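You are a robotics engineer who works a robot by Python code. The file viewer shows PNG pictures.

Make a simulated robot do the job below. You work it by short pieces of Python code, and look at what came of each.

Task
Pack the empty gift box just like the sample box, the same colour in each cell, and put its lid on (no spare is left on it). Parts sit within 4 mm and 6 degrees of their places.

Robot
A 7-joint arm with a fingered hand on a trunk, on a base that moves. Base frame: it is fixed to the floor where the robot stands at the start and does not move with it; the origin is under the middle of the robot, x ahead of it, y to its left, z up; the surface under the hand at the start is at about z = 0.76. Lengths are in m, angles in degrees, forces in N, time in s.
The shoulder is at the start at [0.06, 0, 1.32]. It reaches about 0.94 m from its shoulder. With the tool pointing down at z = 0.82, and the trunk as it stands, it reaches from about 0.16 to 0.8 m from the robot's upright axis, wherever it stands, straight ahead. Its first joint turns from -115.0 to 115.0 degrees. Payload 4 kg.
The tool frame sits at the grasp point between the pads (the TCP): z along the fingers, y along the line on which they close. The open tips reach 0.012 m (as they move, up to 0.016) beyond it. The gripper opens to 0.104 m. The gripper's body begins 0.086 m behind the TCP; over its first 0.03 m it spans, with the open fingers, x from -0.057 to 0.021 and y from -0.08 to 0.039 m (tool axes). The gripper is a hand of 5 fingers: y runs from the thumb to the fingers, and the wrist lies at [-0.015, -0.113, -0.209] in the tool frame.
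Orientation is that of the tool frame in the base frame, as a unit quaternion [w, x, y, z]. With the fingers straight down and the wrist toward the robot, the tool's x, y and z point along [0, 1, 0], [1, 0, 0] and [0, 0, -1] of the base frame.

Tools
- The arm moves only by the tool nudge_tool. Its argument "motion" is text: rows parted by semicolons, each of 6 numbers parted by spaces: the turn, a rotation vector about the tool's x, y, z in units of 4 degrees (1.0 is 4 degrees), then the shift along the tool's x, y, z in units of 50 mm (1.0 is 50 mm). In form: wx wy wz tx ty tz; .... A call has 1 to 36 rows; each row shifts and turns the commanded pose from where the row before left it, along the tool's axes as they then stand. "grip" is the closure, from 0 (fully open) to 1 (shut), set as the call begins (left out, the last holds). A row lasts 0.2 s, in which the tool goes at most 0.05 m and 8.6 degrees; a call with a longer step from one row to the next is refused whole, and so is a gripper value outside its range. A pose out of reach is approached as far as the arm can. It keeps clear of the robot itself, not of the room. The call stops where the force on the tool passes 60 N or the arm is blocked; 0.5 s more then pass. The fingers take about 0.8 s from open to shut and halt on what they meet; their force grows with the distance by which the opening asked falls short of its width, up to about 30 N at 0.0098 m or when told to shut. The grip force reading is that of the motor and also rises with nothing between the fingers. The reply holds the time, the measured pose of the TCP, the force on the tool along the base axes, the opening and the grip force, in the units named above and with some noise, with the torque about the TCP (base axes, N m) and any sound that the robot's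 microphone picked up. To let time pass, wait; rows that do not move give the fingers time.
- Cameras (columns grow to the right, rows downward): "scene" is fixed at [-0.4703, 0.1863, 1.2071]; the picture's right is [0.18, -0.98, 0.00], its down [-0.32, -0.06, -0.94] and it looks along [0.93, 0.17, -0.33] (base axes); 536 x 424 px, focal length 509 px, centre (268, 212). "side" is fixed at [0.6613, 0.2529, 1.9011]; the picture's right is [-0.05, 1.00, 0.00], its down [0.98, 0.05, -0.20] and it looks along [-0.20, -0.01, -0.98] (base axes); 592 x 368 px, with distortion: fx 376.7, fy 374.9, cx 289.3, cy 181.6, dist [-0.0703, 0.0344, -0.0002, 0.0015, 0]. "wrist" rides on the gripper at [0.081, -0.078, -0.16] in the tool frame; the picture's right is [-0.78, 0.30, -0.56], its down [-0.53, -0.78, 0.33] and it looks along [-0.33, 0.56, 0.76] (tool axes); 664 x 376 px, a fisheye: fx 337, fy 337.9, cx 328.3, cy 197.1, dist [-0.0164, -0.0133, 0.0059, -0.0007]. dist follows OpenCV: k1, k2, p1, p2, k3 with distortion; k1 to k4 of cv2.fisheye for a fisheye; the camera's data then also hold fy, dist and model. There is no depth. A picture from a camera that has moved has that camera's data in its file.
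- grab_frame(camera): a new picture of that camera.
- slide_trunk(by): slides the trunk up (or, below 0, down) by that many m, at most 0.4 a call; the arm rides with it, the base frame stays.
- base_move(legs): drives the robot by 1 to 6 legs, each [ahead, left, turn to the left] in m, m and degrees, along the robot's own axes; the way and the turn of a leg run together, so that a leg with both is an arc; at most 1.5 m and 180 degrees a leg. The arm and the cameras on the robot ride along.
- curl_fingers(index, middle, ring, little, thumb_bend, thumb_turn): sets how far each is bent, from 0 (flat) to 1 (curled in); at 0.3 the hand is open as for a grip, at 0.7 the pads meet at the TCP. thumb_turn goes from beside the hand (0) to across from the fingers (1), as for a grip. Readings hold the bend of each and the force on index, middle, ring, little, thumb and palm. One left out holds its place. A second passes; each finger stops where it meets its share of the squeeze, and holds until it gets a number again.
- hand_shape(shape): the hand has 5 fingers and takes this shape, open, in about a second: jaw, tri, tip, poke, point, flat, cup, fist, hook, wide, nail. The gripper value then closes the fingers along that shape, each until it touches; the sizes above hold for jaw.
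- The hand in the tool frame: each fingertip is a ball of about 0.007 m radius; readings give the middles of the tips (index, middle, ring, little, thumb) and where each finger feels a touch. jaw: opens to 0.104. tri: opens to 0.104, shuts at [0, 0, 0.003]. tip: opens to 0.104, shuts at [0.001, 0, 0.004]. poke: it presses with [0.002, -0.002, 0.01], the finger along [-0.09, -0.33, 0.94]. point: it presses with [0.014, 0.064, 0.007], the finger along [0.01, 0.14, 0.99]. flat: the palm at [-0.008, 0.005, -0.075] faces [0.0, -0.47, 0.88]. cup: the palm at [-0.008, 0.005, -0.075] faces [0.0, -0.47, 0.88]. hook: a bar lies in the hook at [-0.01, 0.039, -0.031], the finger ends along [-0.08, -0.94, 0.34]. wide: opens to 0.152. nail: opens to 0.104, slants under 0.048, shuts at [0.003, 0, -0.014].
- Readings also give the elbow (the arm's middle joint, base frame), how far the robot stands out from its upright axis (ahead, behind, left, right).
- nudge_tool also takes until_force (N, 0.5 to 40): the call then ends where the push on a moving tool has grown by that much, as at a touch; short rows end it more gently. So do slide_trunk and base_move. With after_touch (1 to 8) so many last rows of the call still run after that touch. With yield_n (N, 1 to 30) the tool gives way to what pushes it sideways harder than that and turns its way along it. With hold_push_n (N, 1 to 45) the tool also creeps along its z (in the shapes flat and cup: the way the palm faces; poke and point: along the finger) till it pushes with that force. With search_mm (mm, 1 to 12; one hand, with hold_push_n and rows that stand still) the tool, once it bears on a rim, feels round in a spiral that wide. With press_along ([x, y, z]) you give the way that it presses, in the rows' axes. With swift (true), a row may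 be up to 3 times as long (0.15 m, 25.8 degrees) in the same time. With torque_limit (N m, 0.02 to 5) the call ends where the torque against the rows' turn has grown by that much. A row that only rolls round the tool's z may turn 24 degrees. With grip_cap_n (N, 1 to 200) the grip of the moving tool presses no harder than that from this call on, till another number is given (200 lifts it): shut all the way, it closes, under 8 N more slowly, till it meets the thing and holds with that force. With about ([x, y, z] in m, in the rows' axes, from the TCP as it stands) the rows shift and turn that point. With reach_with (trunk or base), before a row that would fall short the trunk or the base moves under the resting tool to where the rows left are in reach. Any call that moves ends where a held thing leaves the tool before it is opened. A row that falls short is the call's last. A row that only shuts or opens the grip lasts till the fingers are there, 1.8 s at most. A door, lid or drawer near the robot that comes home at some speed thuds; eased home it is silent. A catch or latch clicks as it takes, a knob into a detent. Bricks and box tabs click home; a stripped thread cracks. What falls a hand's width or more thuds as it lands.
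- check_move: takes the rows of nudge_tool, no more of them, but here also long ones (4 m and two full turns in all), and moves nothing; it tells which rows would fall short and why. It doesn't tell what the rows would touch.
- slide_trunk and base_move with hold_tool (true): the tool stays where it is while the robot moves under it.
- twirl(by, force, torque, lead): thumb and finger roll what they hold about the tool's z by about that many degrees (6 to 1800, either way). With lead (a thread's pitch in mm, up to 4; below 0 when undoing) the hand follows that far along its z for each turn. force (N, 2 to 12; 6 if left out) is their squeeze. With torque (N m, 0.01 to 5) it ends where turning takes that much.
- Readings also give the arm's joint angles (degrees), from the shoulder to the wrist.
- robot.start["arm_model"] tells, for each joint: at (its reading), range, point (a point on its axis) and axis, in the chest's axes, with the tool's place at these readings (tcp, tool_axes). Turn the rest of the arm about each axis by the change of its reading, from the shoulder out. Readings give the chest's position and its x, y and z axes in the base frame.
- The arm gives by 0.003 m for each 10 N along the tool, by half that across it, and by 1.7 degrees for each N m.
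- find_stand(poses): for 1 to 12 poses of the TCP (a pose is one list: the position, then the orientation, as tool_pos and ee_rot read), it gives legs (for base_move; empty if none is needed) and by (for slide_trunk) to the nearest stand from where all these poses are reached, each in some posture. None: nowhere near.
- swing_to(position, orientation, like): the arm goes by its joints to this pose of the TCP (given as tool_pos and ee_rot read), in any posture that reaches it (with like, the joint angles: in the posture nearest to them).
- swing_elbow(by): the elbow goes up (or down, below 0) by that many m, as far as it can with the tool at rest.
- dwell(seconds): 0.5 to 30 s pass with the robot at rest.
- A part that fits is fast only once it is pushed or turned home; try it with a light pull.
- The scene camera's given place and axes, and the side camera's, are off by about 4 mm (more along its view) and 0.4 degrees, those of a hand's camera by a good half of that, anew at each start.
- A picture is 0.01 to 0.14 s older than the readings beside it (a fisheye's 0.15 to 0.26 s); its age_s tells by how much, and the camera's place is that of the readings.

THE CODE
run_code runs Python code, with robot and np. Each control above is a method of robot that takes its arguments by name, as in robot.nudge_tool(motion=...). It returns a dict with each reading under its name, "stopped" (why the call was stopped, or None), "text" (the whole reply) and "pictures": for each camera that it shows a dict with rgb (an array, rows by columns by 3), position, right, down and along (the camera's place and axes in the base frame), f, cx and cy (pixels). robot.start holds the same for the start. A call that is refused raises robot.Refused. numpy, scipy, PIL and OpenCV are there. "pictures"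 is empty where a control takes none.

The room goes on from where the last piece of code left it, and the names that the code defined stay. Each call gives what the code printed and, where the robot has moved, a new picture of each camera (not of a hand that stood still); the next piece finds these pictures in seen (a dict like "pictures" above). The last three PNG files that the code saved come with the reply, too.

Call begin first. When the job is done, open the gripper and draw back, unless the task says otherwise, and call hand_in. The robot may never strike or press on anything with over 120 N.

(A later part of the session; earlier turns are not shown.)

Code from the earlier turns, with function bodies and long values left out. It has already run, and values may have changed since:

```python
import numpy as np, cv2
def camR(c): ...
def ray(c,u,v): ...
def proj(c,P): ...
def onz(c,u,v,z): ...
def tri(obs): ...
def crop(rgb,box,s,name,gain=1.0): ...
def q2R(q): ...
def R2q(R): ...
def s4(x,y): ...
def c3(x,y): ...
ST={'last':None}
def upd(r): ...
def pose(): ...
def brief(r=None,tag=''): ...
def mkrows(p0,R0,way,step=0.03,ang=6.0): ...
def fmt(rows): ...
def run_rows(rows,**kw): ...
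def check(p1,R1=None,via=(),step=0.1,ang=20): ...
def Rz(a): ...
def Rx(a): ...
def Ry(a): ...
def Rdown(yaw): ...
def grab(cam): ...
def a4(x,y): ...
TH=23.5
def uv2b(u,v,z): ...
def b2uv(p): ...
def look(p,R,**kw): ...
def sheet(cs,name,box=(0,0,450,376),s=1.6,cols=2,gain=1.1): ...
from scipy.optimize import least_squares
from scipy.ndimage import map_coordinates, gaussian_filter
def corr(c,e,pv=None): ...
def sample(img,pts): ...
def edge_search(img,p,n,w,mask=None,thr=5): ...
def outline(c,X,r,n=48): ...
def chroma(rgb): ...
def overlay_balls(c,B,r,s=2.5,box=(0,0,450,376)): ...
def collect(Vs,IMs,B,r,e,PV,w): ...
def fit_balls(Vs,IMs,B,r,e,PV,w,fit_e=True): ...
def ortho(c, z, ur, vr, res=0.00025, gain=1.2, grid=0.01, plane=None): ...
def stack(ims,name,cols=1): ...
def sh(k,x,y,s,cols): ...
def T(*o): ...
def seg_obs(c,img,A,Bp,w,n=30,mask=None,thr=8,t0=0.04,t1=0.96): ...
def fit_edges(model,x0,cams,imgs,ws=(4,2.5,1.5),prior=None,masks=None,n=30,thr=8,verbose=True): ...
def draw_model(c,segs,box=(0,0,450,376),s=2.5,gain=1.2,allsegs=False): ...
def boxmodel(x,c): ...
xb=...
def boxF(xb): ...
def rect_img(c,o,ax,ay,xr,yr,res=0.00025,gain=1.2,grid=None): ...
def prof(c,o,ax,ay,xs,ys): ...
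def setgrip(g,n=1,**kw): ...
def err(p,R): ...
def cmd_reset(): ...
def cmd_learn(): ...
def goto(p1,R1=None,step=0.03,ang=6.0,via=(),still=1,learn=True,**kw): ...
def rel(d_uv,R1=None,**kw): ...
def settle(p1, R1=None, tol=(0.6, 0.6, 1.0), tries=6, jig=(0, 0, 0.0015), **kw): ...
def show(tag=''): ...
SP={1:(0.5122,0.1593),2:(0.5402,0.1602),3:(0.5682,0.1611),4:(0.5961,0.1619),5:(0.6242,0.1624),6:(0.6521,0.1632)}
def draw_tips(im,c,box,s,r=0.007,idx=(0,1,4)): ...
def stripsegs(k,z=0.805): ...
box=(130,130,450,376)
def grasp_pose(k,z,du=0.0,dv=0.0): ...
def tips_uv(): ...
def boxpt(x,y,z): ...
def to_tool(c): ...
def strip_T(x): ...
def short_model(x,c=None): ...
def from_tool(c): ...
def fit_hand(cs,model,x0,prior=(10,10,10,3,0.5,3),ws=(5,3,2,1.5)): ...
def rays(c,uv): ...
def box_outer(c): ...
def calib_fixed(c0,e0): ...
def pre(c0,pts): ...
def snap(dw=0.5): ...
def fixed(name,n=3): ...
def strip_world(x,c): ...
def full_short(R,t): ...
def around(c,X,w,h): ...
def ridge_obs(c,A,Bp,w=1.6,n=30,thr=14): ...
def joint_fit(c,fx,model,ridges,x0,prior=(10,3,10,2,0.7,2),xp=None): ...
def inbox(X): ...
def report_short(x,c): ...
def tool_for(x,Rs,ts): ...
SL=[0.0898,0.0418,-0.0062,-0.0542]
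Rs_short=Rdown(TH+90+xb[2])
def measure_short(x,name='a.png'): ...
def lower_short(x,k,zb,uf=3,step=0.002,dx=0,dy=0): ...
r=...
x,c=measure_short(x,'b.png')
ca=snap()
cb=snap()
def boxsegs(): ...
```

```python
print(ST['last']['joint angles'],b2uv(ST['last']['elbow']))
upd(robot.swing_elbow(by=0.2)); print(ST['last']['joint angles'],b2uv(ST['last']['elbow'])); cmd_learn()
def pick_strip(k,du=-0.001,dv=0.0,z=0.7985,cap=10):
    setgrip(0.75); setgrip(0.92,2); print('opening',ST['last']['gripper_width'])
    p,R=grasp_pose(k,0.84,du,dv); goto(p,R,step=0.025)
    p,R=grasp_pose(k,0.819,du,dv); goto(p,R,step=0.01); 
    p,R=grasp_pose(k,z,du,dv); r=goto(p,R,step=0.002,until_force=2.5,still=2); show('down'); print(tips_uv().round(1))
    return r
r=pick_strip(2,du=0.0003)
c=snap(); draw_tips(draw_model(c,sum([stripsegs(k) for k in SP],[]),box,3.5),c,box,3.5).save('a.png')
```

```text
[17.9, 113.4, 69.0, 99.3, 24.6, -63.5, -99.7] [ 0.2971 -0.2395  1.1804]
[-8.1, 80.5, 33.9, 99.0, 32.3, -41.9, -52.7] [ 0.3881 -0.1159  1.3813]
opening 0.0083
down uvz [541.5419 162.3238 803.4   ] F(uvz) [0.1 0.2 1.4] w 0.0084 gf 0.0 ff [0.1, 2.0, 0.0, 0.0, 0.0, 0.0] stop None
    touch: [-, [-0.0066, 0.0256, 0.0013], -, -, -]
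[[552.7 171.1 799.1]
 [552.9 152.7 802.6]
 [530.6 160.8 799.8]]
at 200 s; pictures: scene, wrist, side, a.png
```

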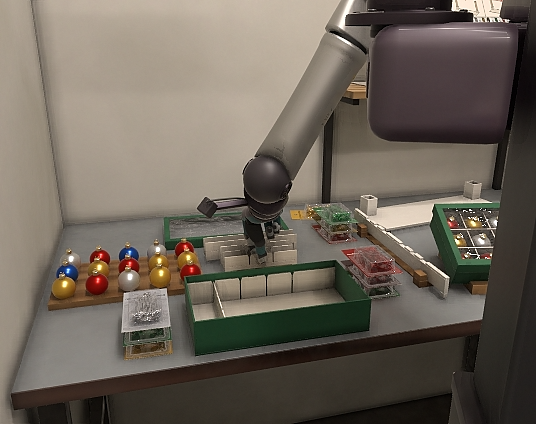

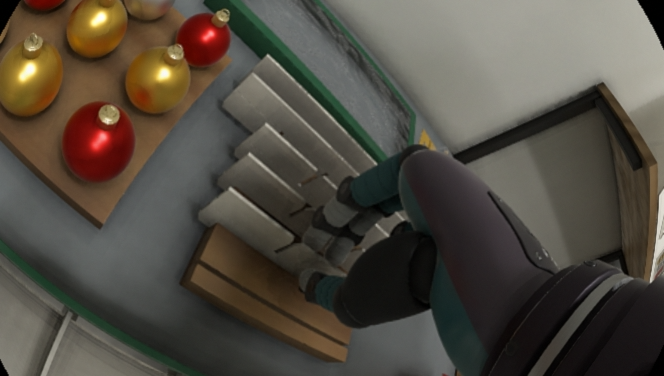

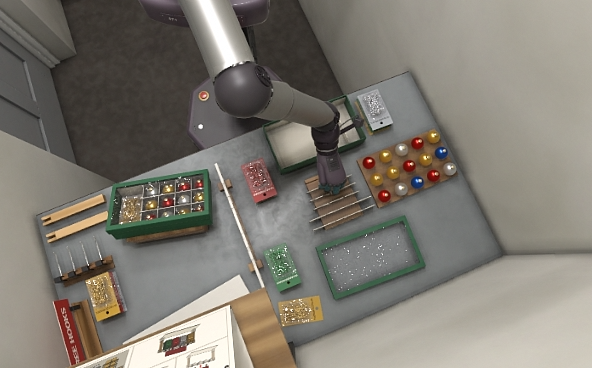

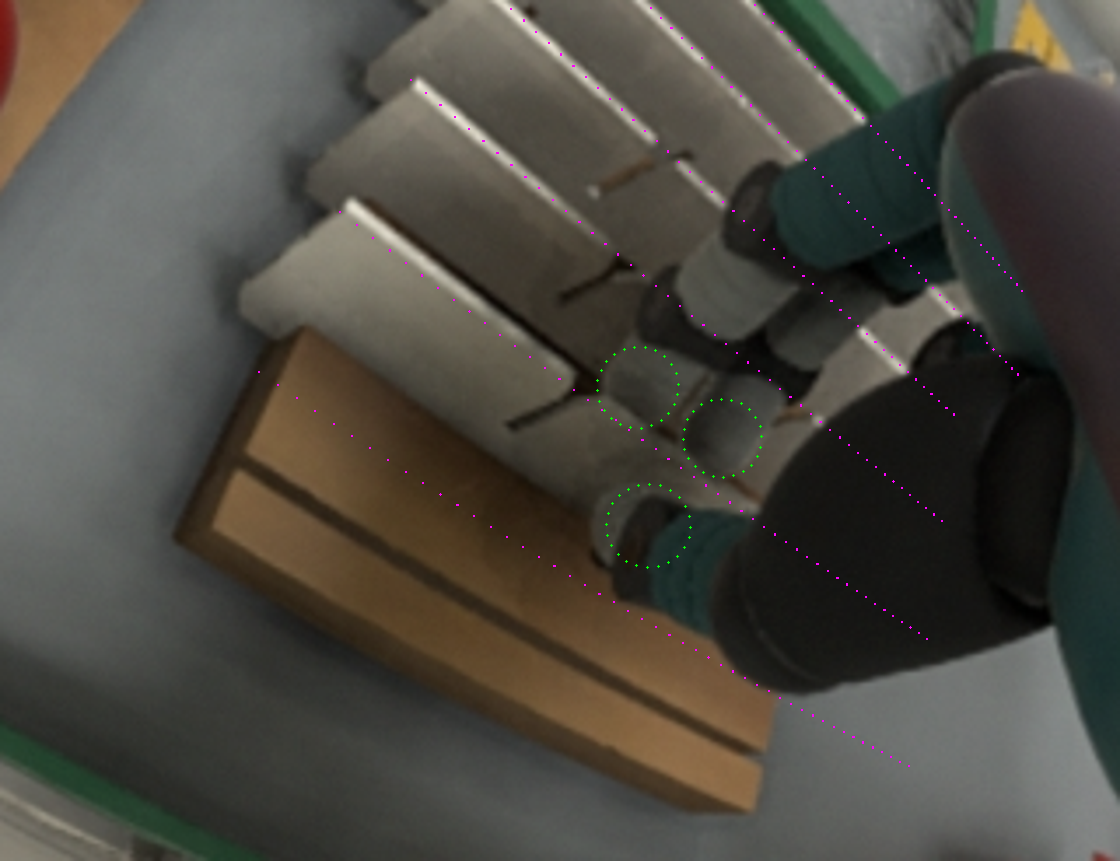

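```python
rel([-0.0015,0,-0.0003],step=0.001,until_force=3); show(); print(tips_uv().round(1))
def grip_lift(cap=10):
    r=setgrip(1.0,3,grip_cap_n=cap); show('grip'); print(tips_uv().round(1))
    r=rel([0,0,0.025],step=0.003,until_force=5); show('lift')
    if r['stopped']: return r
    r=rel([0,0,0.05],step=0.012); return r
r=grip_lift()
if not r['stopped']:
    x=np.array([-3,0,2,0,0.3,-0.5])
    p,R=tool_for(x,Rs_short,boxpt(0,SL[1],0.885)); goto(p,R,step=0.015,ang=4); show()
    c=snap(); x=fit_hand([c],short_model,x,ws=(7,4,2,1.5)); print(x)
    x,c=measure_short(x)
```

```text
STOPPED: stopped in row 3: the force on the tool changed by as much as was asked; the commanded pose now lies on the row's line, as far along as the tool got
 uvz [540.8839 159.5566 802.7   ] F(uvz) [0.9 0.4 0.6] w 0.0085 gf 0.0 ff [0.0, 1.0, 0.0, 0.0, 0.1, 0.0] stop stopped in row 3: the force on the tool changed by as much as was asked; the commanded pose now lies on the row's line, as far along as the tool got
    touch: [-, [-0.0073, 0.0272, 0.0018], -, -, -]
[[552.1 168.3 798.4]
 [552.2 149.9 802. ]
 [530.  158.1 799.1]]
grip uvz [540.8839 159.5566 802.5   ] F(uvz) [-0.1  0.9  0.4] w 0.0002 gf 9.6 ff [4.0, 5.1, 0.0, 0.1, 9.3, 0.1] stop None
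    touch: [[0.0089, 0.0009, 0.0027], [-0.009, 0.0008, 0.0032], -, -, [0.0005, -0.0012, 0.0031]]
[[547.1 167.6 798.5]
 [547.2 150.1 801.3]
 [535.3 159.2 799.9]]
lift uvz [540.8322 162.1962 828.3   ] F(uvz) [-0.5  0.3 -0.2] w 0.0006 gf 9.4 ff [4.3, 4.8, 0.1, 0.1, 9.1, 0.1] stop None
    touch: [[0.0088, 0.0006, 0.003], [-0.0088, 0.0006, 0.0033], -, -, [-0.0003, -0.0015, 0.0028]]
 uvz [377.4117 218.2054 881.8   ] F(uvz) [-0.1 -0.6  0.1] w 0.0001 gf 9.6 ff [4.2, 4.7, 0.0, 0.0, 9.1, 0.0] stop None
    touch: [[0.0083, 0.0014, 0.0025], [-0.0082, 0.0001, 0.0048], -, -, [-0.0001, -0.0022, 0.0051]]
edges 4 pts 100 rms 0.25
[-4.0228  1.5554  1.3956 -1.1448  0.1542  2.9751]
  fit [-3.97  1.18  1.2  -1.21  0.51  2.87] n [30, 17, 32, 3] [('scene', 20), ('side', 11)] rms 0.19
  near: top [-71.8  41.8 882.5] bot [-72.6  42.5 842.6]  far: top [ 75.   42.9 879.6] bot [ 74.1  43.6 839.6]
at 213 s; pictures: scene, wrist, side, a.png
```

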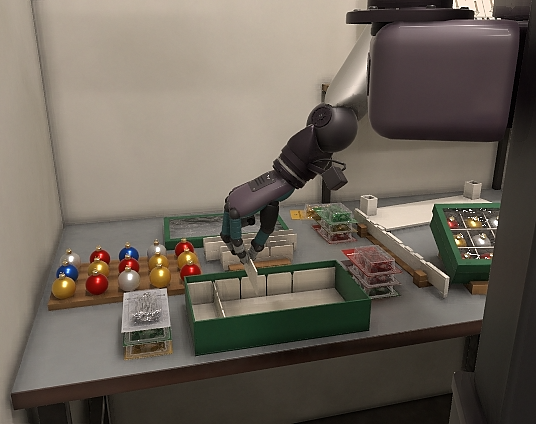

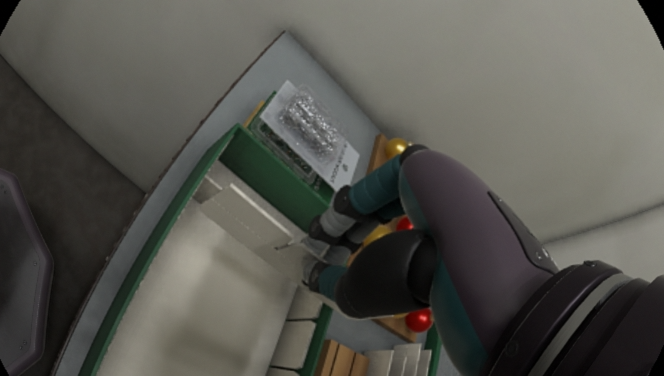

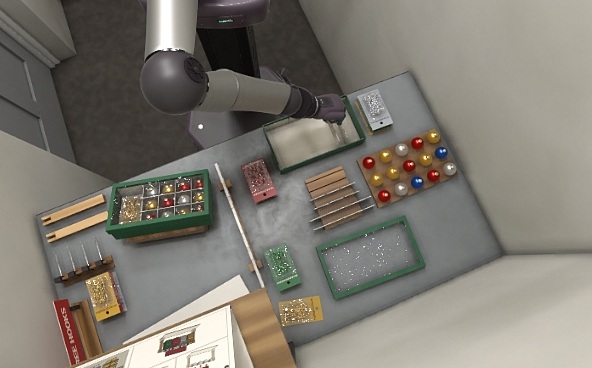

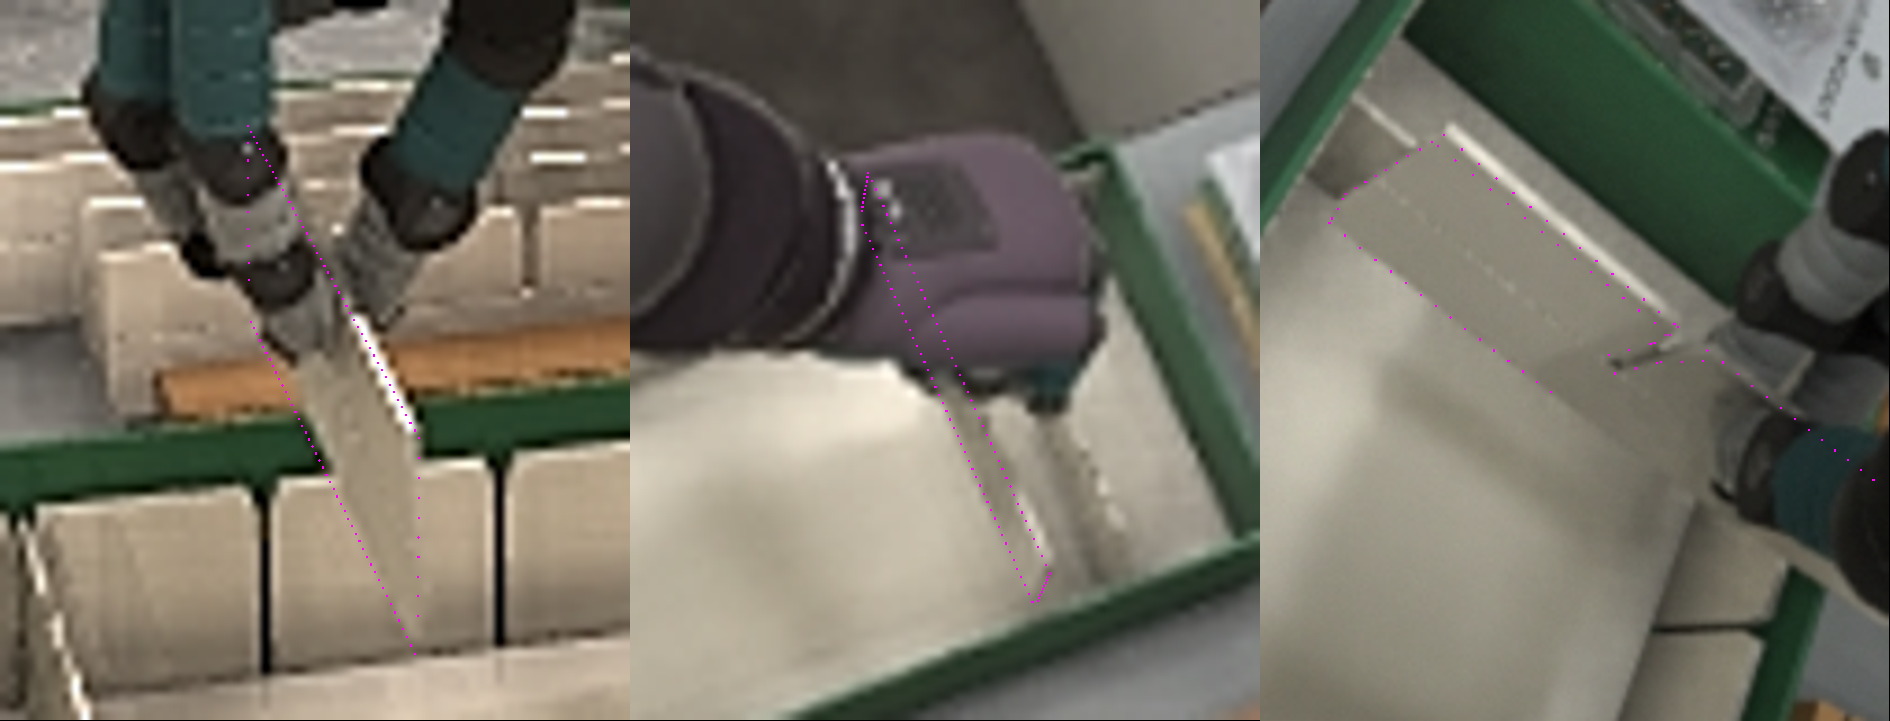

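```python
lib7=r'''
def ridge2(c,A,Bp,w,hw,sign=1,n=30,thr=8):
    lum=gaussian_filter(c['rgb'].astype(float).mean(2),max(0.5,hw*0.35))*sign
    t=np.linspace(0.03,0.97,n); Pp=A+(Bp-A)*t[:,None]; p=proj(c,Pp); d=proj(c,Pp+(Bp-A)*1e-3)-p; d/=np.linalg.norm(d,axis=1)[:,None]; nn=np.stack([-d[:,1],d[:,0]],1)
    s=np.arange(-w,w+.01,0.1); pts=p[:,None]+nn[:,None]*s[None,:,None]
    f=lambda q:map_coordinates(lum,[q[...,1],q[...,0]],order=1,mode='nearest')
    a=f(pts); l=f(pts+nn[:,None]*hw); r=f(pts-nn[:,None]*hw); g=a-np.maximum(l,r)
    i=(a-(l+r)/2+g).argmax(1); ar=np.arange(n); ok=(i>0)&(i<len(s)-1)&(g[ar,i]>thr)
    # centre between the two steepest flanks
    q=pts[ar,i]; ss=np.arange(0.2,hw+0.6,0.1); out=[]
    for sg in (1,-1):
        pp=q[:,None]+sg*nn[:,None]*ss[None,:,None]; gr=f(pp-sg*nn[:,None]*.5)-f(pp+sg*nn[:,None]*.5); out.append(sg*ss[gr.argmax(1)])
    q=q+nn*((out[0]+out[1])/2)[:,None]
    return q[ok]
def short_model(x,c=None):
    R,t=strip_T(x); F=lambda *p:t+R@np.array(p)/1000; L=73.4
    return [(F(29,0,0),F(L-1,0,0),'B'),(F(L,1,0),F(L,1,32),'E'),(F(L-2,-1,40),F(22,-1,40),'E'),(F(L,0,32),F(L-2,0,40),False),
            (F(24,-0.3,8),F(24,-0.3,19),'D'),(F(27.2,1,0),F(25.2,1,8),False),(F(20.8,-1,0),F(22.8,-1,8),False),(F(20.8,0,0),F(-20,0,0),False)]
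def joint_fit(c,fx,model,ridges,x0,prior=(10,3,10,2,0.7,2),xp=None,ws=(6,3.5,2,1.5)):
    ct=to_tool(c); img=chroma(c['rgb']); x=np.array(x0,float); xp=np.array(x0,float) if xp is None else np.array(xp,float)
    for it,w in enumerate(ws):
        ob=[]
        for si,(A,Bp,ty) in enumerate(model(x)):
            if not ty: continue
            n=int(max(6,np.linalg.norm(Bp-A)/0.0015))
            q=seg_obs(ct,img,A,Bp,w,n,None,5) if ty=='E' else ridge2(ct,A,Bp,w,3.2,1,n) if ty=='B' else ridge2(ct,A,Bp,w,2.2,-1,n,5)
            ob.append((si,rays(ct,q)@camR(ct)))
        R,t=strip_world(x,c); of=[]
        for cam in fx:
            for a,b in ridges:
                q=ridge_obs(cam,t+R@np.array([a/1000,0,0]),t+R@np.array([b/1000,0,0]),w=min(w*0.6,1.6)+0.2,n=int(abs(a-b)/2))
                if len(q)>=4: of.append((cam,rays(cam,q)@camR(cam)))
        def res(x):
            ms=model(x); out=[]
            for si,rr in ob:
                if len(rr)==0: continue
                A,Bp,_=ms[si]; n=np.cross(A-ct['position'],Bp-ct['position']); out.append(rr@(n/np.linalg.norm(n))*337*0.5)
            R,t=strip_world(x,c)
            for cam,rr in of:
                n=np.cross(t-cam['position'],R[:,0]); out.append(rr@(n/np.linalg.norm(n))*cam['f'])
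            o=np.concatenate(out); sg=0.3 if it else 1.0; o=np.sign(o)*np.sqrt(2*sg**2*np.log1p((o/sg)**2/2))
            return np.r_[o,(x-xp)/np.array(prior)*0.7]
        s=least_squares(res,x); x=s.x
    print('  fit',x.round(2),'n',[len(o[1]) for o in ob],[(('side' if o[0].get('model') else 'scene'),len(o[1])) for o in of],'rms %.2f'%np.sqrt(np.mean(s.fun[:-6]**2)))
    return x
'''
open('lib7.py','w').write(lib7); exec(lib7)
x,c=measure_short(np.array([-3,0,2,0,0.3,0.3]))
p,R=tool_for(x,Rs_short,boxpt(0,SL[1],0.8225+0.04)); goto(p,R,step=0.008,ang=2); show()
x,c=measure_short(x,'b.png')
```

```text
fit [-1.31  0.36  1.75 -1.07  0.46  0.2 ] n [28, 18, 32, 6] [('scene', 21), ('side', 11)] rms 0.15
  near: top [-72.1  42.9 884.1] bot [-72.3  41.7 844.1]  far: top [ 74.7  42.6 883.4] bot [ 74.5  41.4 843.4]
 uvz [374.4651 217.1967 859.8   ] F(uvz) [ 0.2 -0.1  0.6] w 0.0001 gf 10.0 ff [4.1, 4.8, 0.0, 0.1, 8.8, 0.0] stop None
    touch: [[0.0078, 0.0003, 0.0036], [-0.0082, 0.0001, 0.0033], -, -, [-0.0006, -0.0013, 0.0039]]
  fit [-2.8  -1.39  5.7  -0.9   0.67 -0.02] n [25, 20, 32, 6] [('scene', 21), ('scene', 11), ('side', 13)] rms 0.19
  near: top [-74.1  46.8 860.1] bot [-72.9  47.7 820.1]  far: top [ 72.3  36.6 864.3] bot [ 73.5  37.5 824.3]
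at 216 s; pictures: scene, wrist, side, a.png, b.png
```

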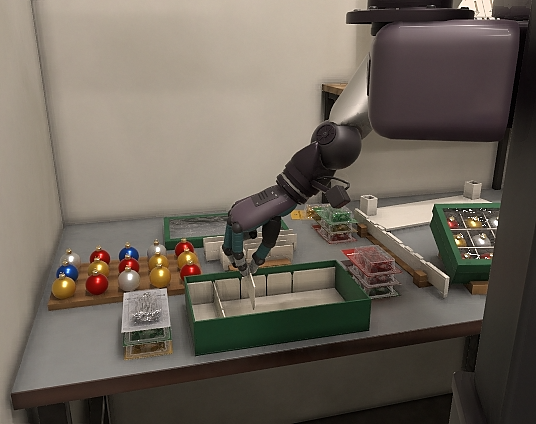

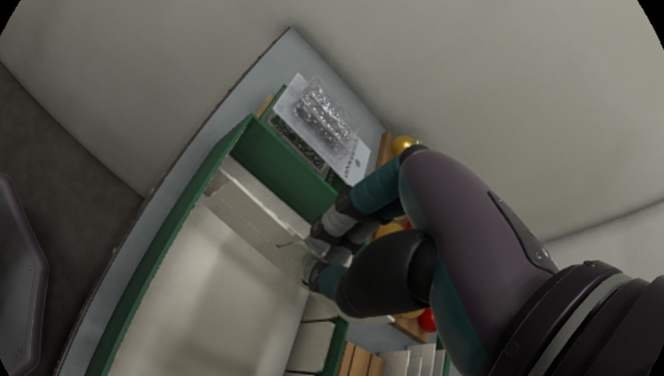

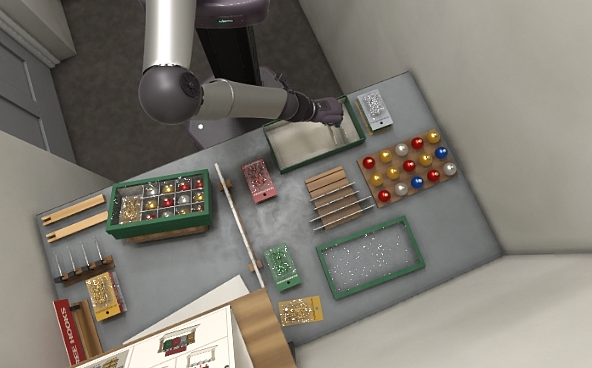

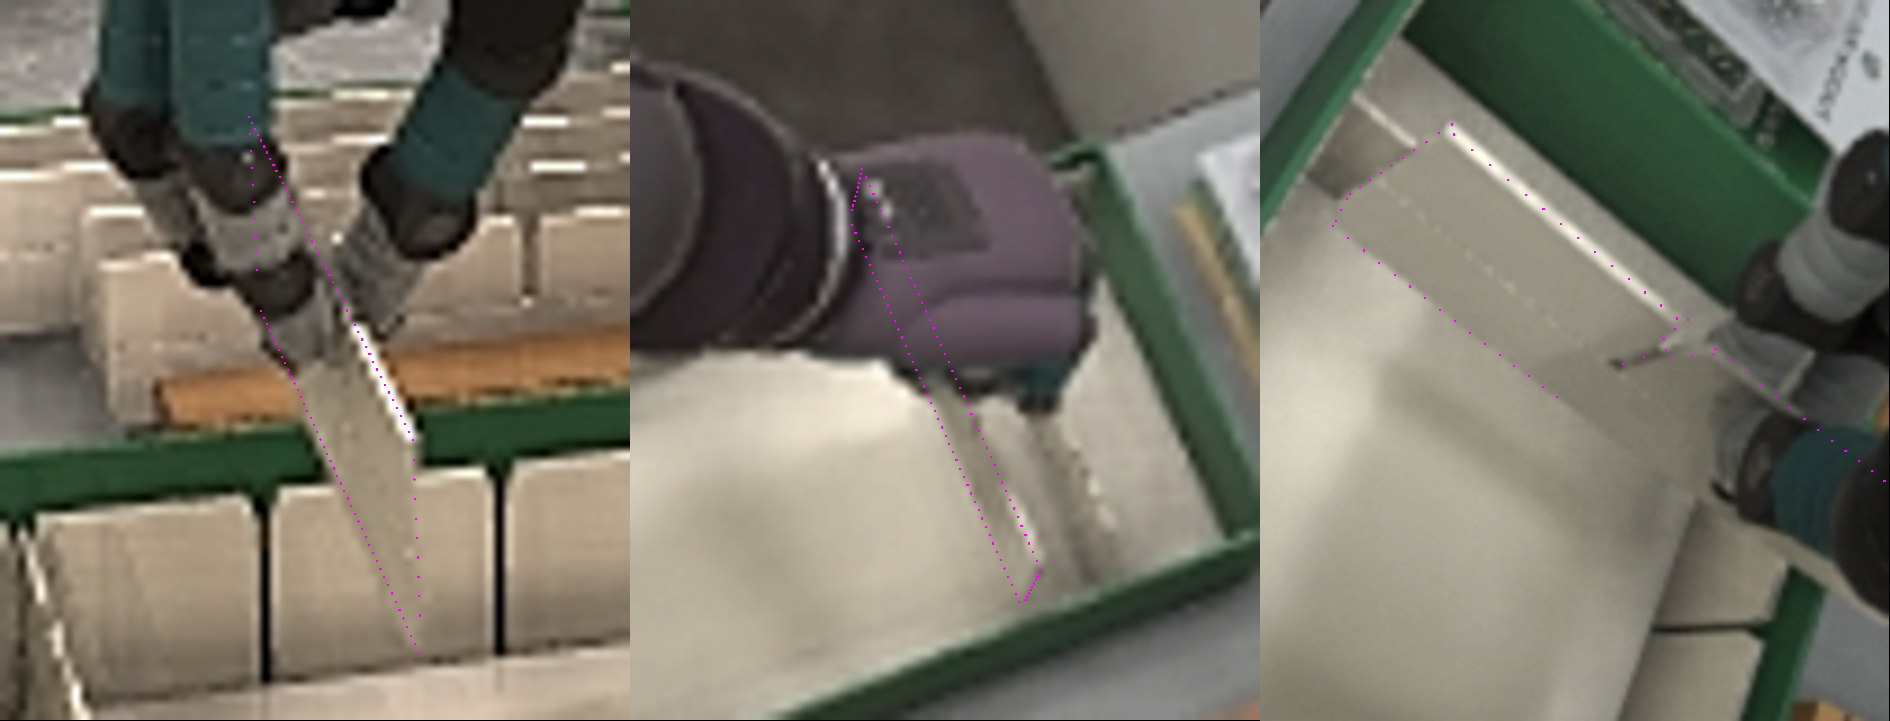

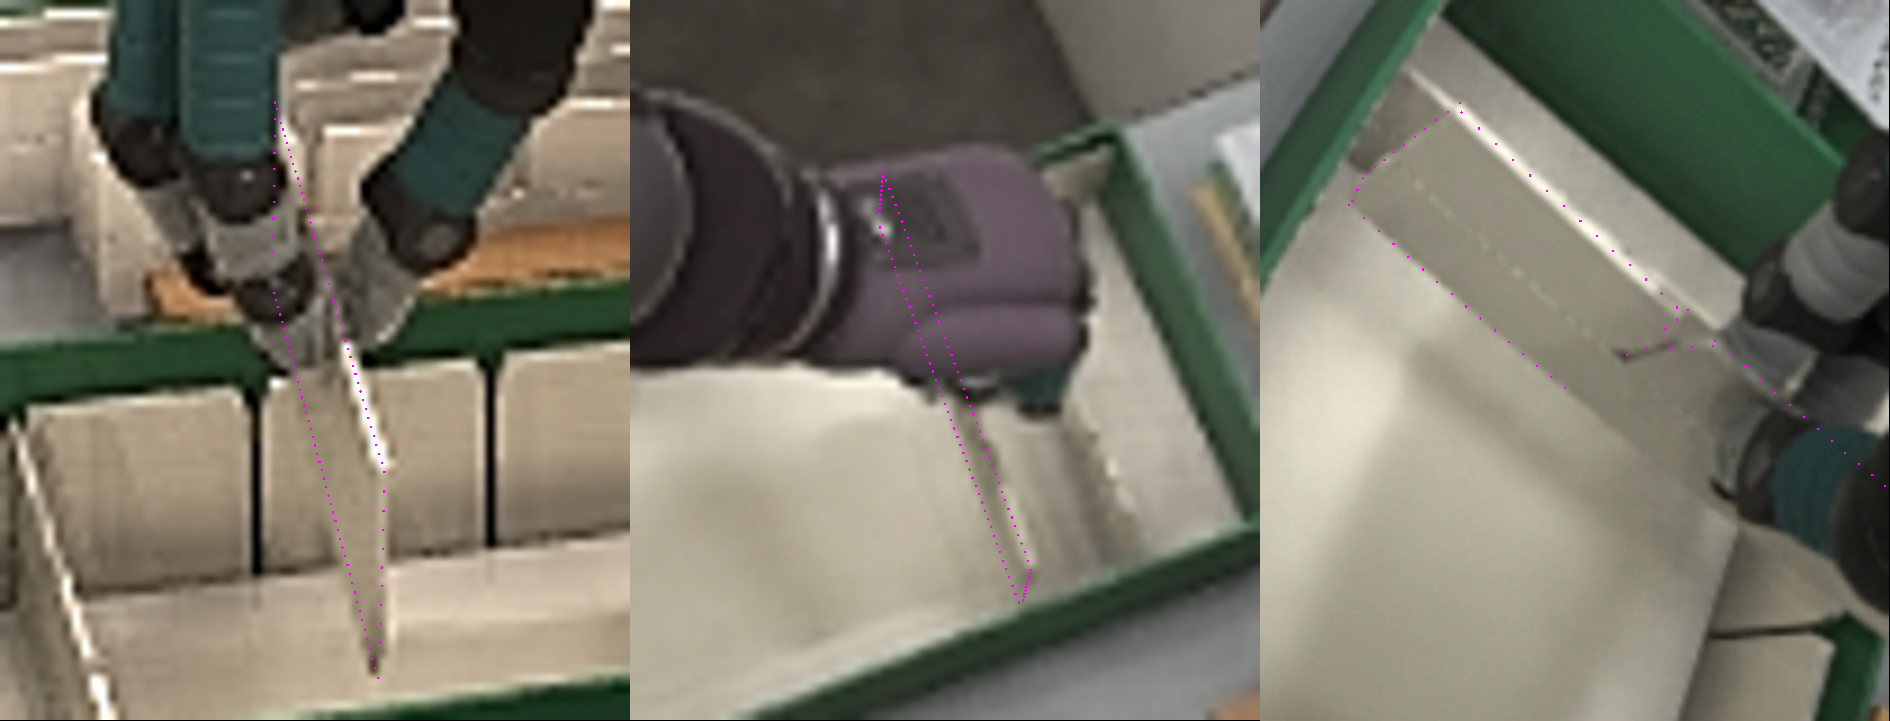

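```python
def short_err(x,c,k):
    R,t=strip_world(x,c); F=lambda *p:inbox(t+R@np.array(p)/1000)*1000
    n,f=F(73.4,0,40),F(-73.4,0,40); return np.array([(n[0]+f[0])/2,n[1]-SL[k]*1000,f[1]-SL[k]*1000,n[2]-f[2]])
def align_short(x,k,zb,tol=(1.2,1.3,1.3,2.0),tries=4,name='a.png'):
    for i in range(tries):
        p,R=tool_for(x,Rs_short,boxpt(0,SL[k],zb+0.04)); r=goto(p,R,step=0.002,ang=0.6,until_force=4)
        x,c=measure_short(x,name); e=short_err(x,c,k)
        if r['stopped']: show(); return x,False
        if np.all(np.abs(e)<=tol): return x,True
    return x,False
x,ok=align_short(x,1,0.821); print(ok)
if ok: x,ok=align_short(x,1,0.808,name='b.png'); print(ok)
```

```text
fit [-2.2  -0.59  6.94 -0.86  0.04 -0.85] n [26, 21, 32, 7] [('scene', 21), ('scene', 10), ('side', 7)] rms 0.23
  near: top [-73.8  43.  862.4] bot [-74.3  42.6 822.4]  far: top [ 72.9  39.5 860.8] bot [ 72.5  39.1 820.8]
  fit [-2.01  0.55  5.95 -0.95  0.71 -0.52] n [27, 21, 32, 5] [('scene', 21), ('side', 11)] rms 0.16
  near: top [-73.3  41.6 862.7] bot [-74.3  41.5 822.7]  far: top [ 73.4  44.4 859.2] bot [ 72.4  44.3 819.2]
  fit [-2.54  0.46  4.42 -1.07  0.89 -0.17] n [26, 21, 32, 6] [('scene', 21), ('side', 11)] rms 0.18
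  near: top [-73.6  40.5 860.8] bot [-73.7  40.8 820.9]  far: top [ 73.1  44.3 860.8] bot [ 73.1  44.6 820.8]
  fit [-1.62  0.01  5.27 -1.09  0.61 -0.77] n [26, 21, 32, 7] [('scene', 21), ('scene', 8), ('side', 12)] rms 0.26
  near: top [-72.8  43.  860.7] bot [-72.2  42.5 820.7]  far: top [ 74.   40.8 862.7] bot [ 74.6  40.2 822.7]
False
at 223 s; pictures: scene, wrist, side, a.png
```

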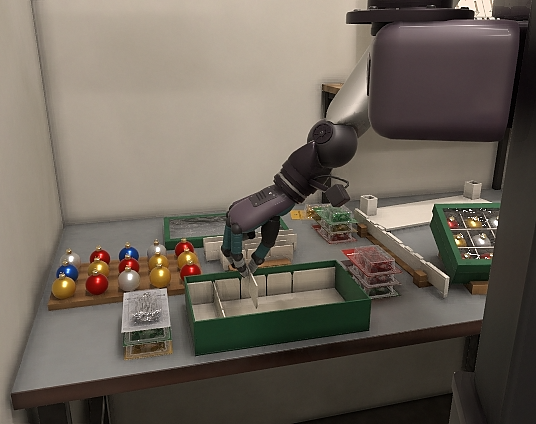

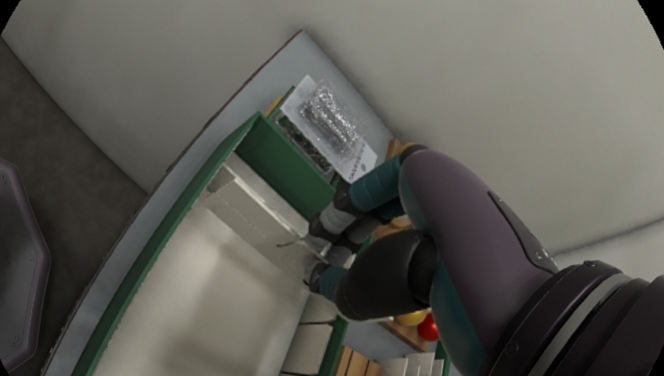

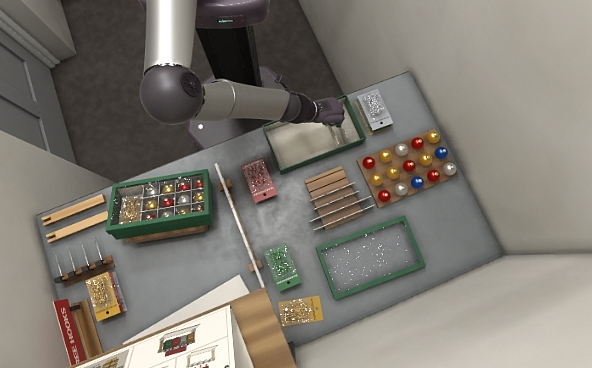

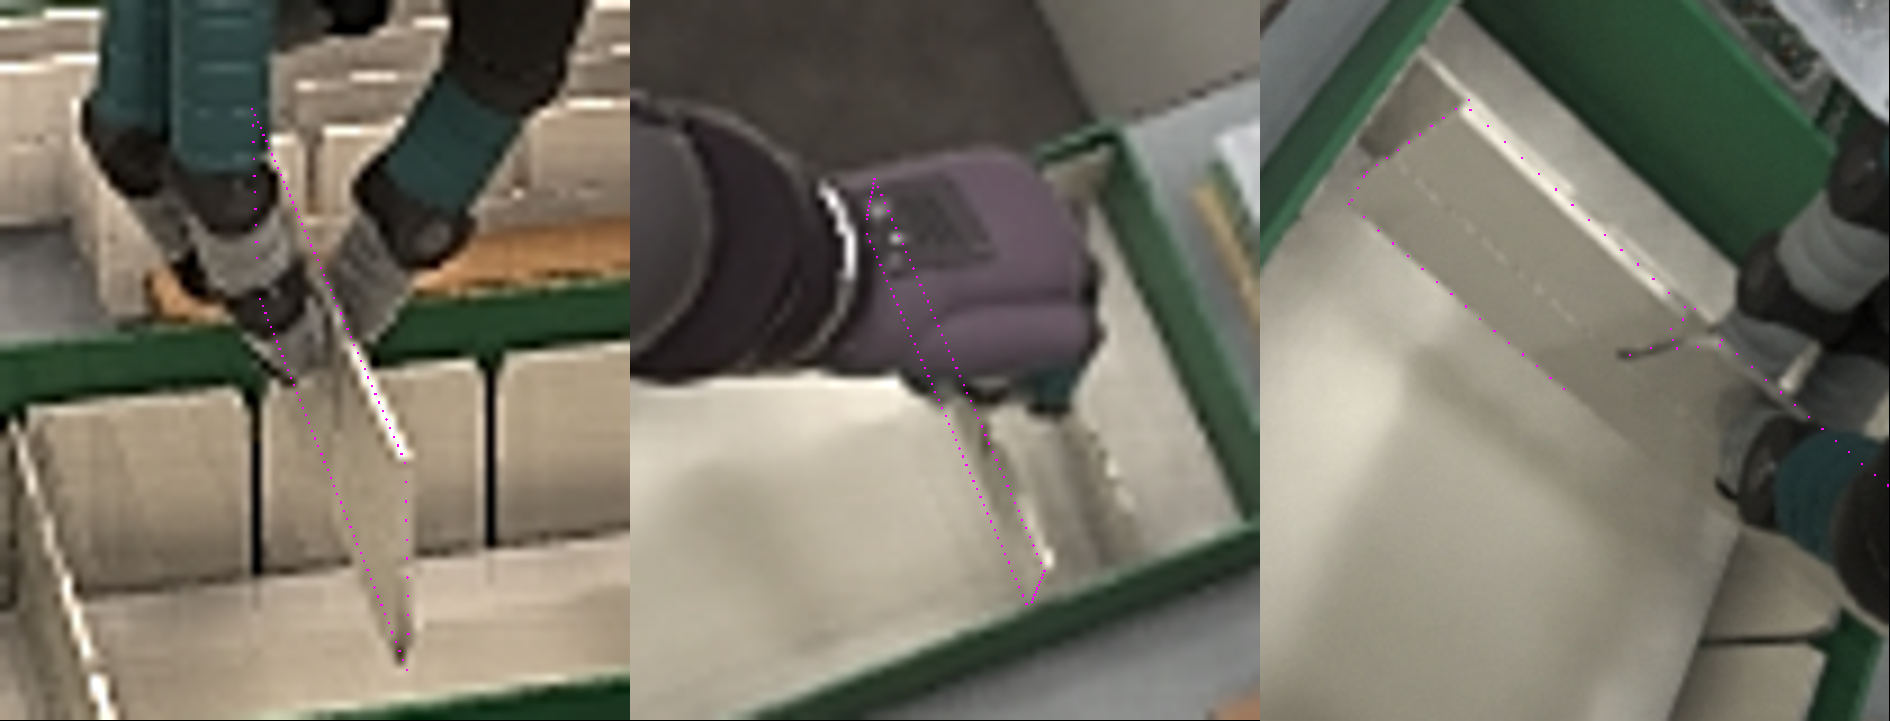

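```python
x=np.array([-2.1,0.1,5.3,-1.05,0.65,-0.4])
r=lower_short(x,1,0.808); x,c=measure_short(x,'a.png'); print(short_err(x,c,1))
```

```text
zb 0.808 uvz [375.741  217.6233 845.6   ] F(uvz) [0.1 0.1 0.6] w 0.0001 gf 10.1 ff [4.3, 5.0, 0.1, 0.0, 9.3, 0.0] stop None
    touch: [[0.0093, 0.0023, 0.003], [-0.0091, -0.0001, 0.0023], -, -, [0.0001, -0.0005, 0.0026]]
  fit [-3.45 -0.02  4.9  -1.26  0.71 -0.2 ] n [28, 21, 32, 7] [('scene', 20), ('side', 10)] rms 0.15
  near: top [-73.2  41.7 847.7] bot [-73.2  42.5 807.8]  far: top [ 73.6  43.2 847.7] bot [ 73.6  44.  807.8]
[0.2232 0.714  2.2484 0.007 ]
at 226 s; pictures: scene, wrist, side, a.png
```

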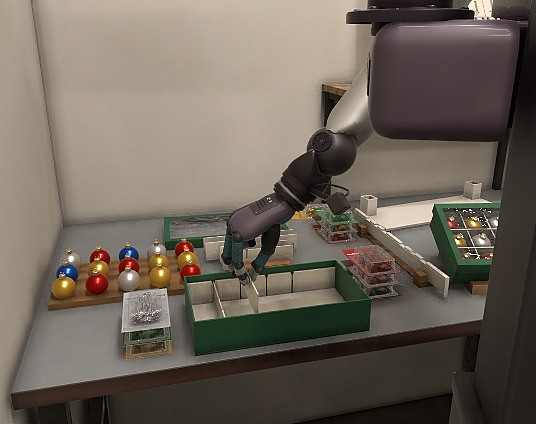

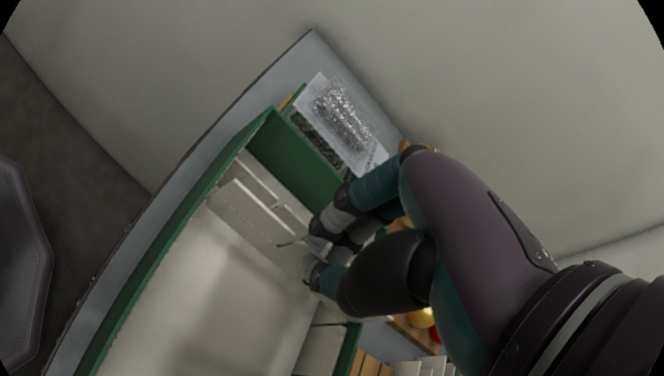

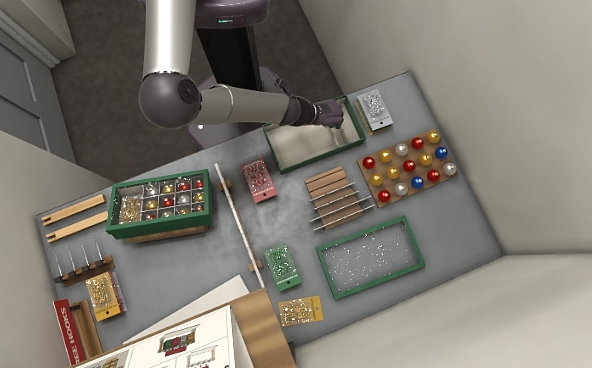

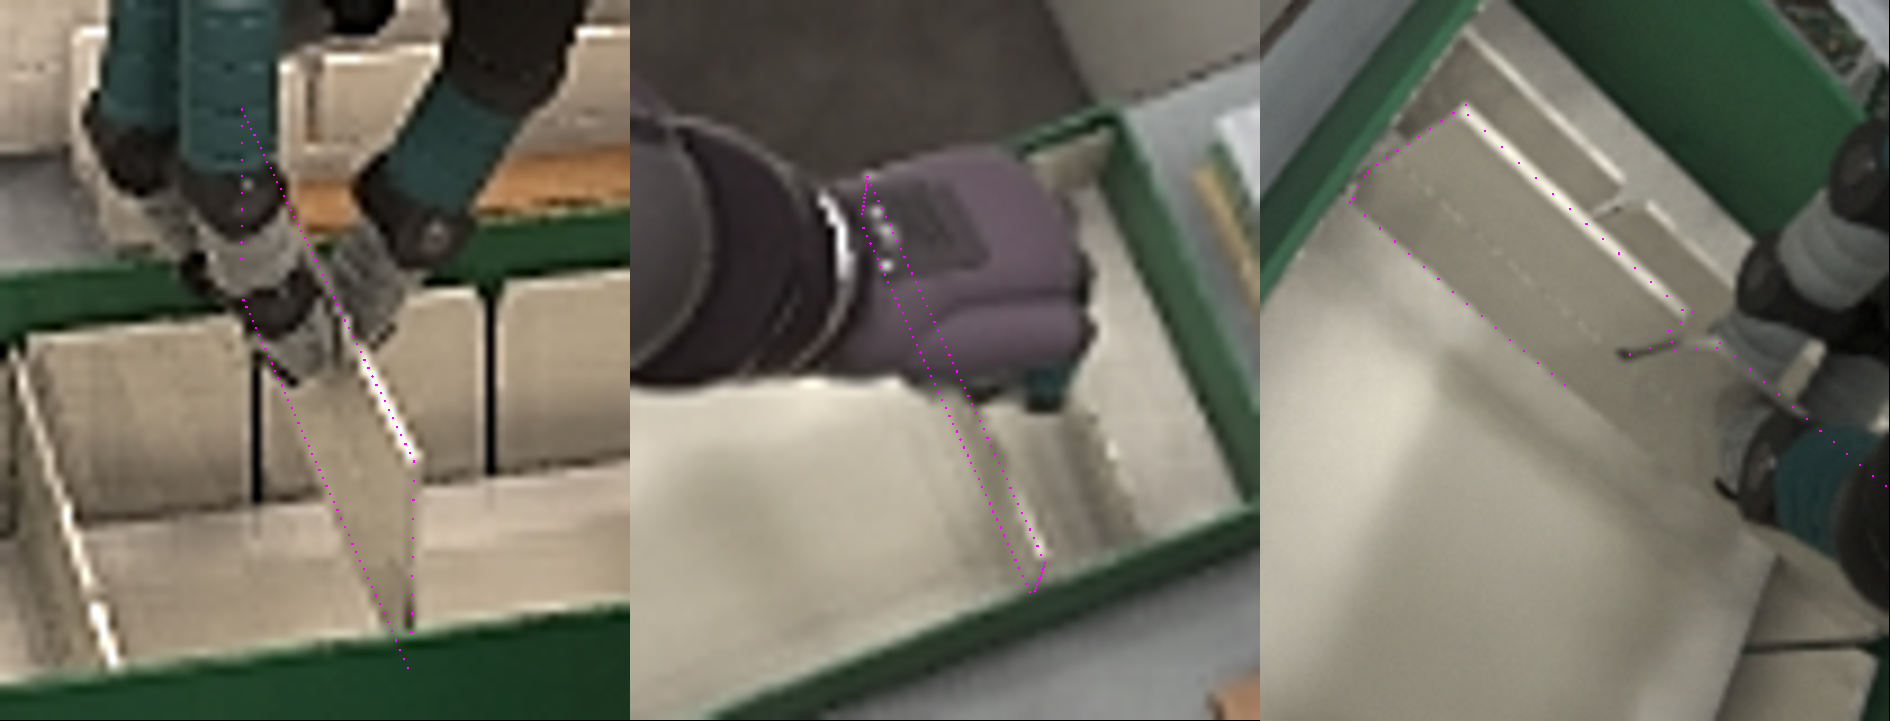

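```python
x,ok=align_short(x,1,0.8065,tol=(1.5,1.4,1.4,2),tries=3); print(ok)
if ok:
    r=lower_short(x,1,0.796); x2,c=measure_short(x,'b.png'); print(x2-x)
```

```text
fit [-3.28 -0.54  5.9  -1.21  1.26  0.54] n [28, 20, 32, 3] [('scene', 21), ('side', 11)] rms 0.17
  near: top [-73.   44.4 845. ] bot [-72.6  44.4 805. ]  far: top [ 73.8  42.3 846.5] bot [ 74.2  42.2 806.5]
  fit [-3.31  0.28  3.58 -1.52  1.19  0.51] n [28, 15, 32, 7] [('scene', 21), ('side', 11)] rms 0.16
  near: top [-73.2  39.8 847.9] bot [-73.9  39.8 807.9]  far: top [ 73.5  45.5 845.4] bot [ 72.8  45.5 805.4]
  fit [-3.54  0.85  3.43 -1.14  0.79  0.24] n [28, 16, 32, 7] [('scene', 21), ('side', 13)] rms 0.16
  near: top [-73.7  42.3 848. ] bot [-74.2  42.4 808. ]  far: top [ 73.1  42.7 846.2] bot [ 72.6  42.9 806.2]
True
zb 0.796 uvz [376.7339 219.1544 832.4   ] F(uvz) [ 0.9 -0.4  0.3] w 0.0001 gf 9.8 ff [4.5, 4.8, 0.0, 0.0, 9.7, 0.0] stop None
    touch: [[0.0098, 0.0008, 0.003], [-0.0094, 0.0006, 0.0027], -, -, [-0.0011, -0.0003, 0.003]]
  fit [-1.24 -1.65  3.1  -1.85  1.05  0.24] n [28, 16, 23, 5] [('scene', 21), ('side', 14)] rms 0.17
  near: top [-72.4  42.9 832. ] bot [-70.5  41.4 792.1]  far: top [ 74.2  44.4 838.8] bot [ 76.1  42.8 798.9]
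[ 2.3034 -2.5005 -0.3227 -0.7095  0.2658  0.001 ]
at 233 s; pictures: scene, wrist, side, a.png, b.png
```

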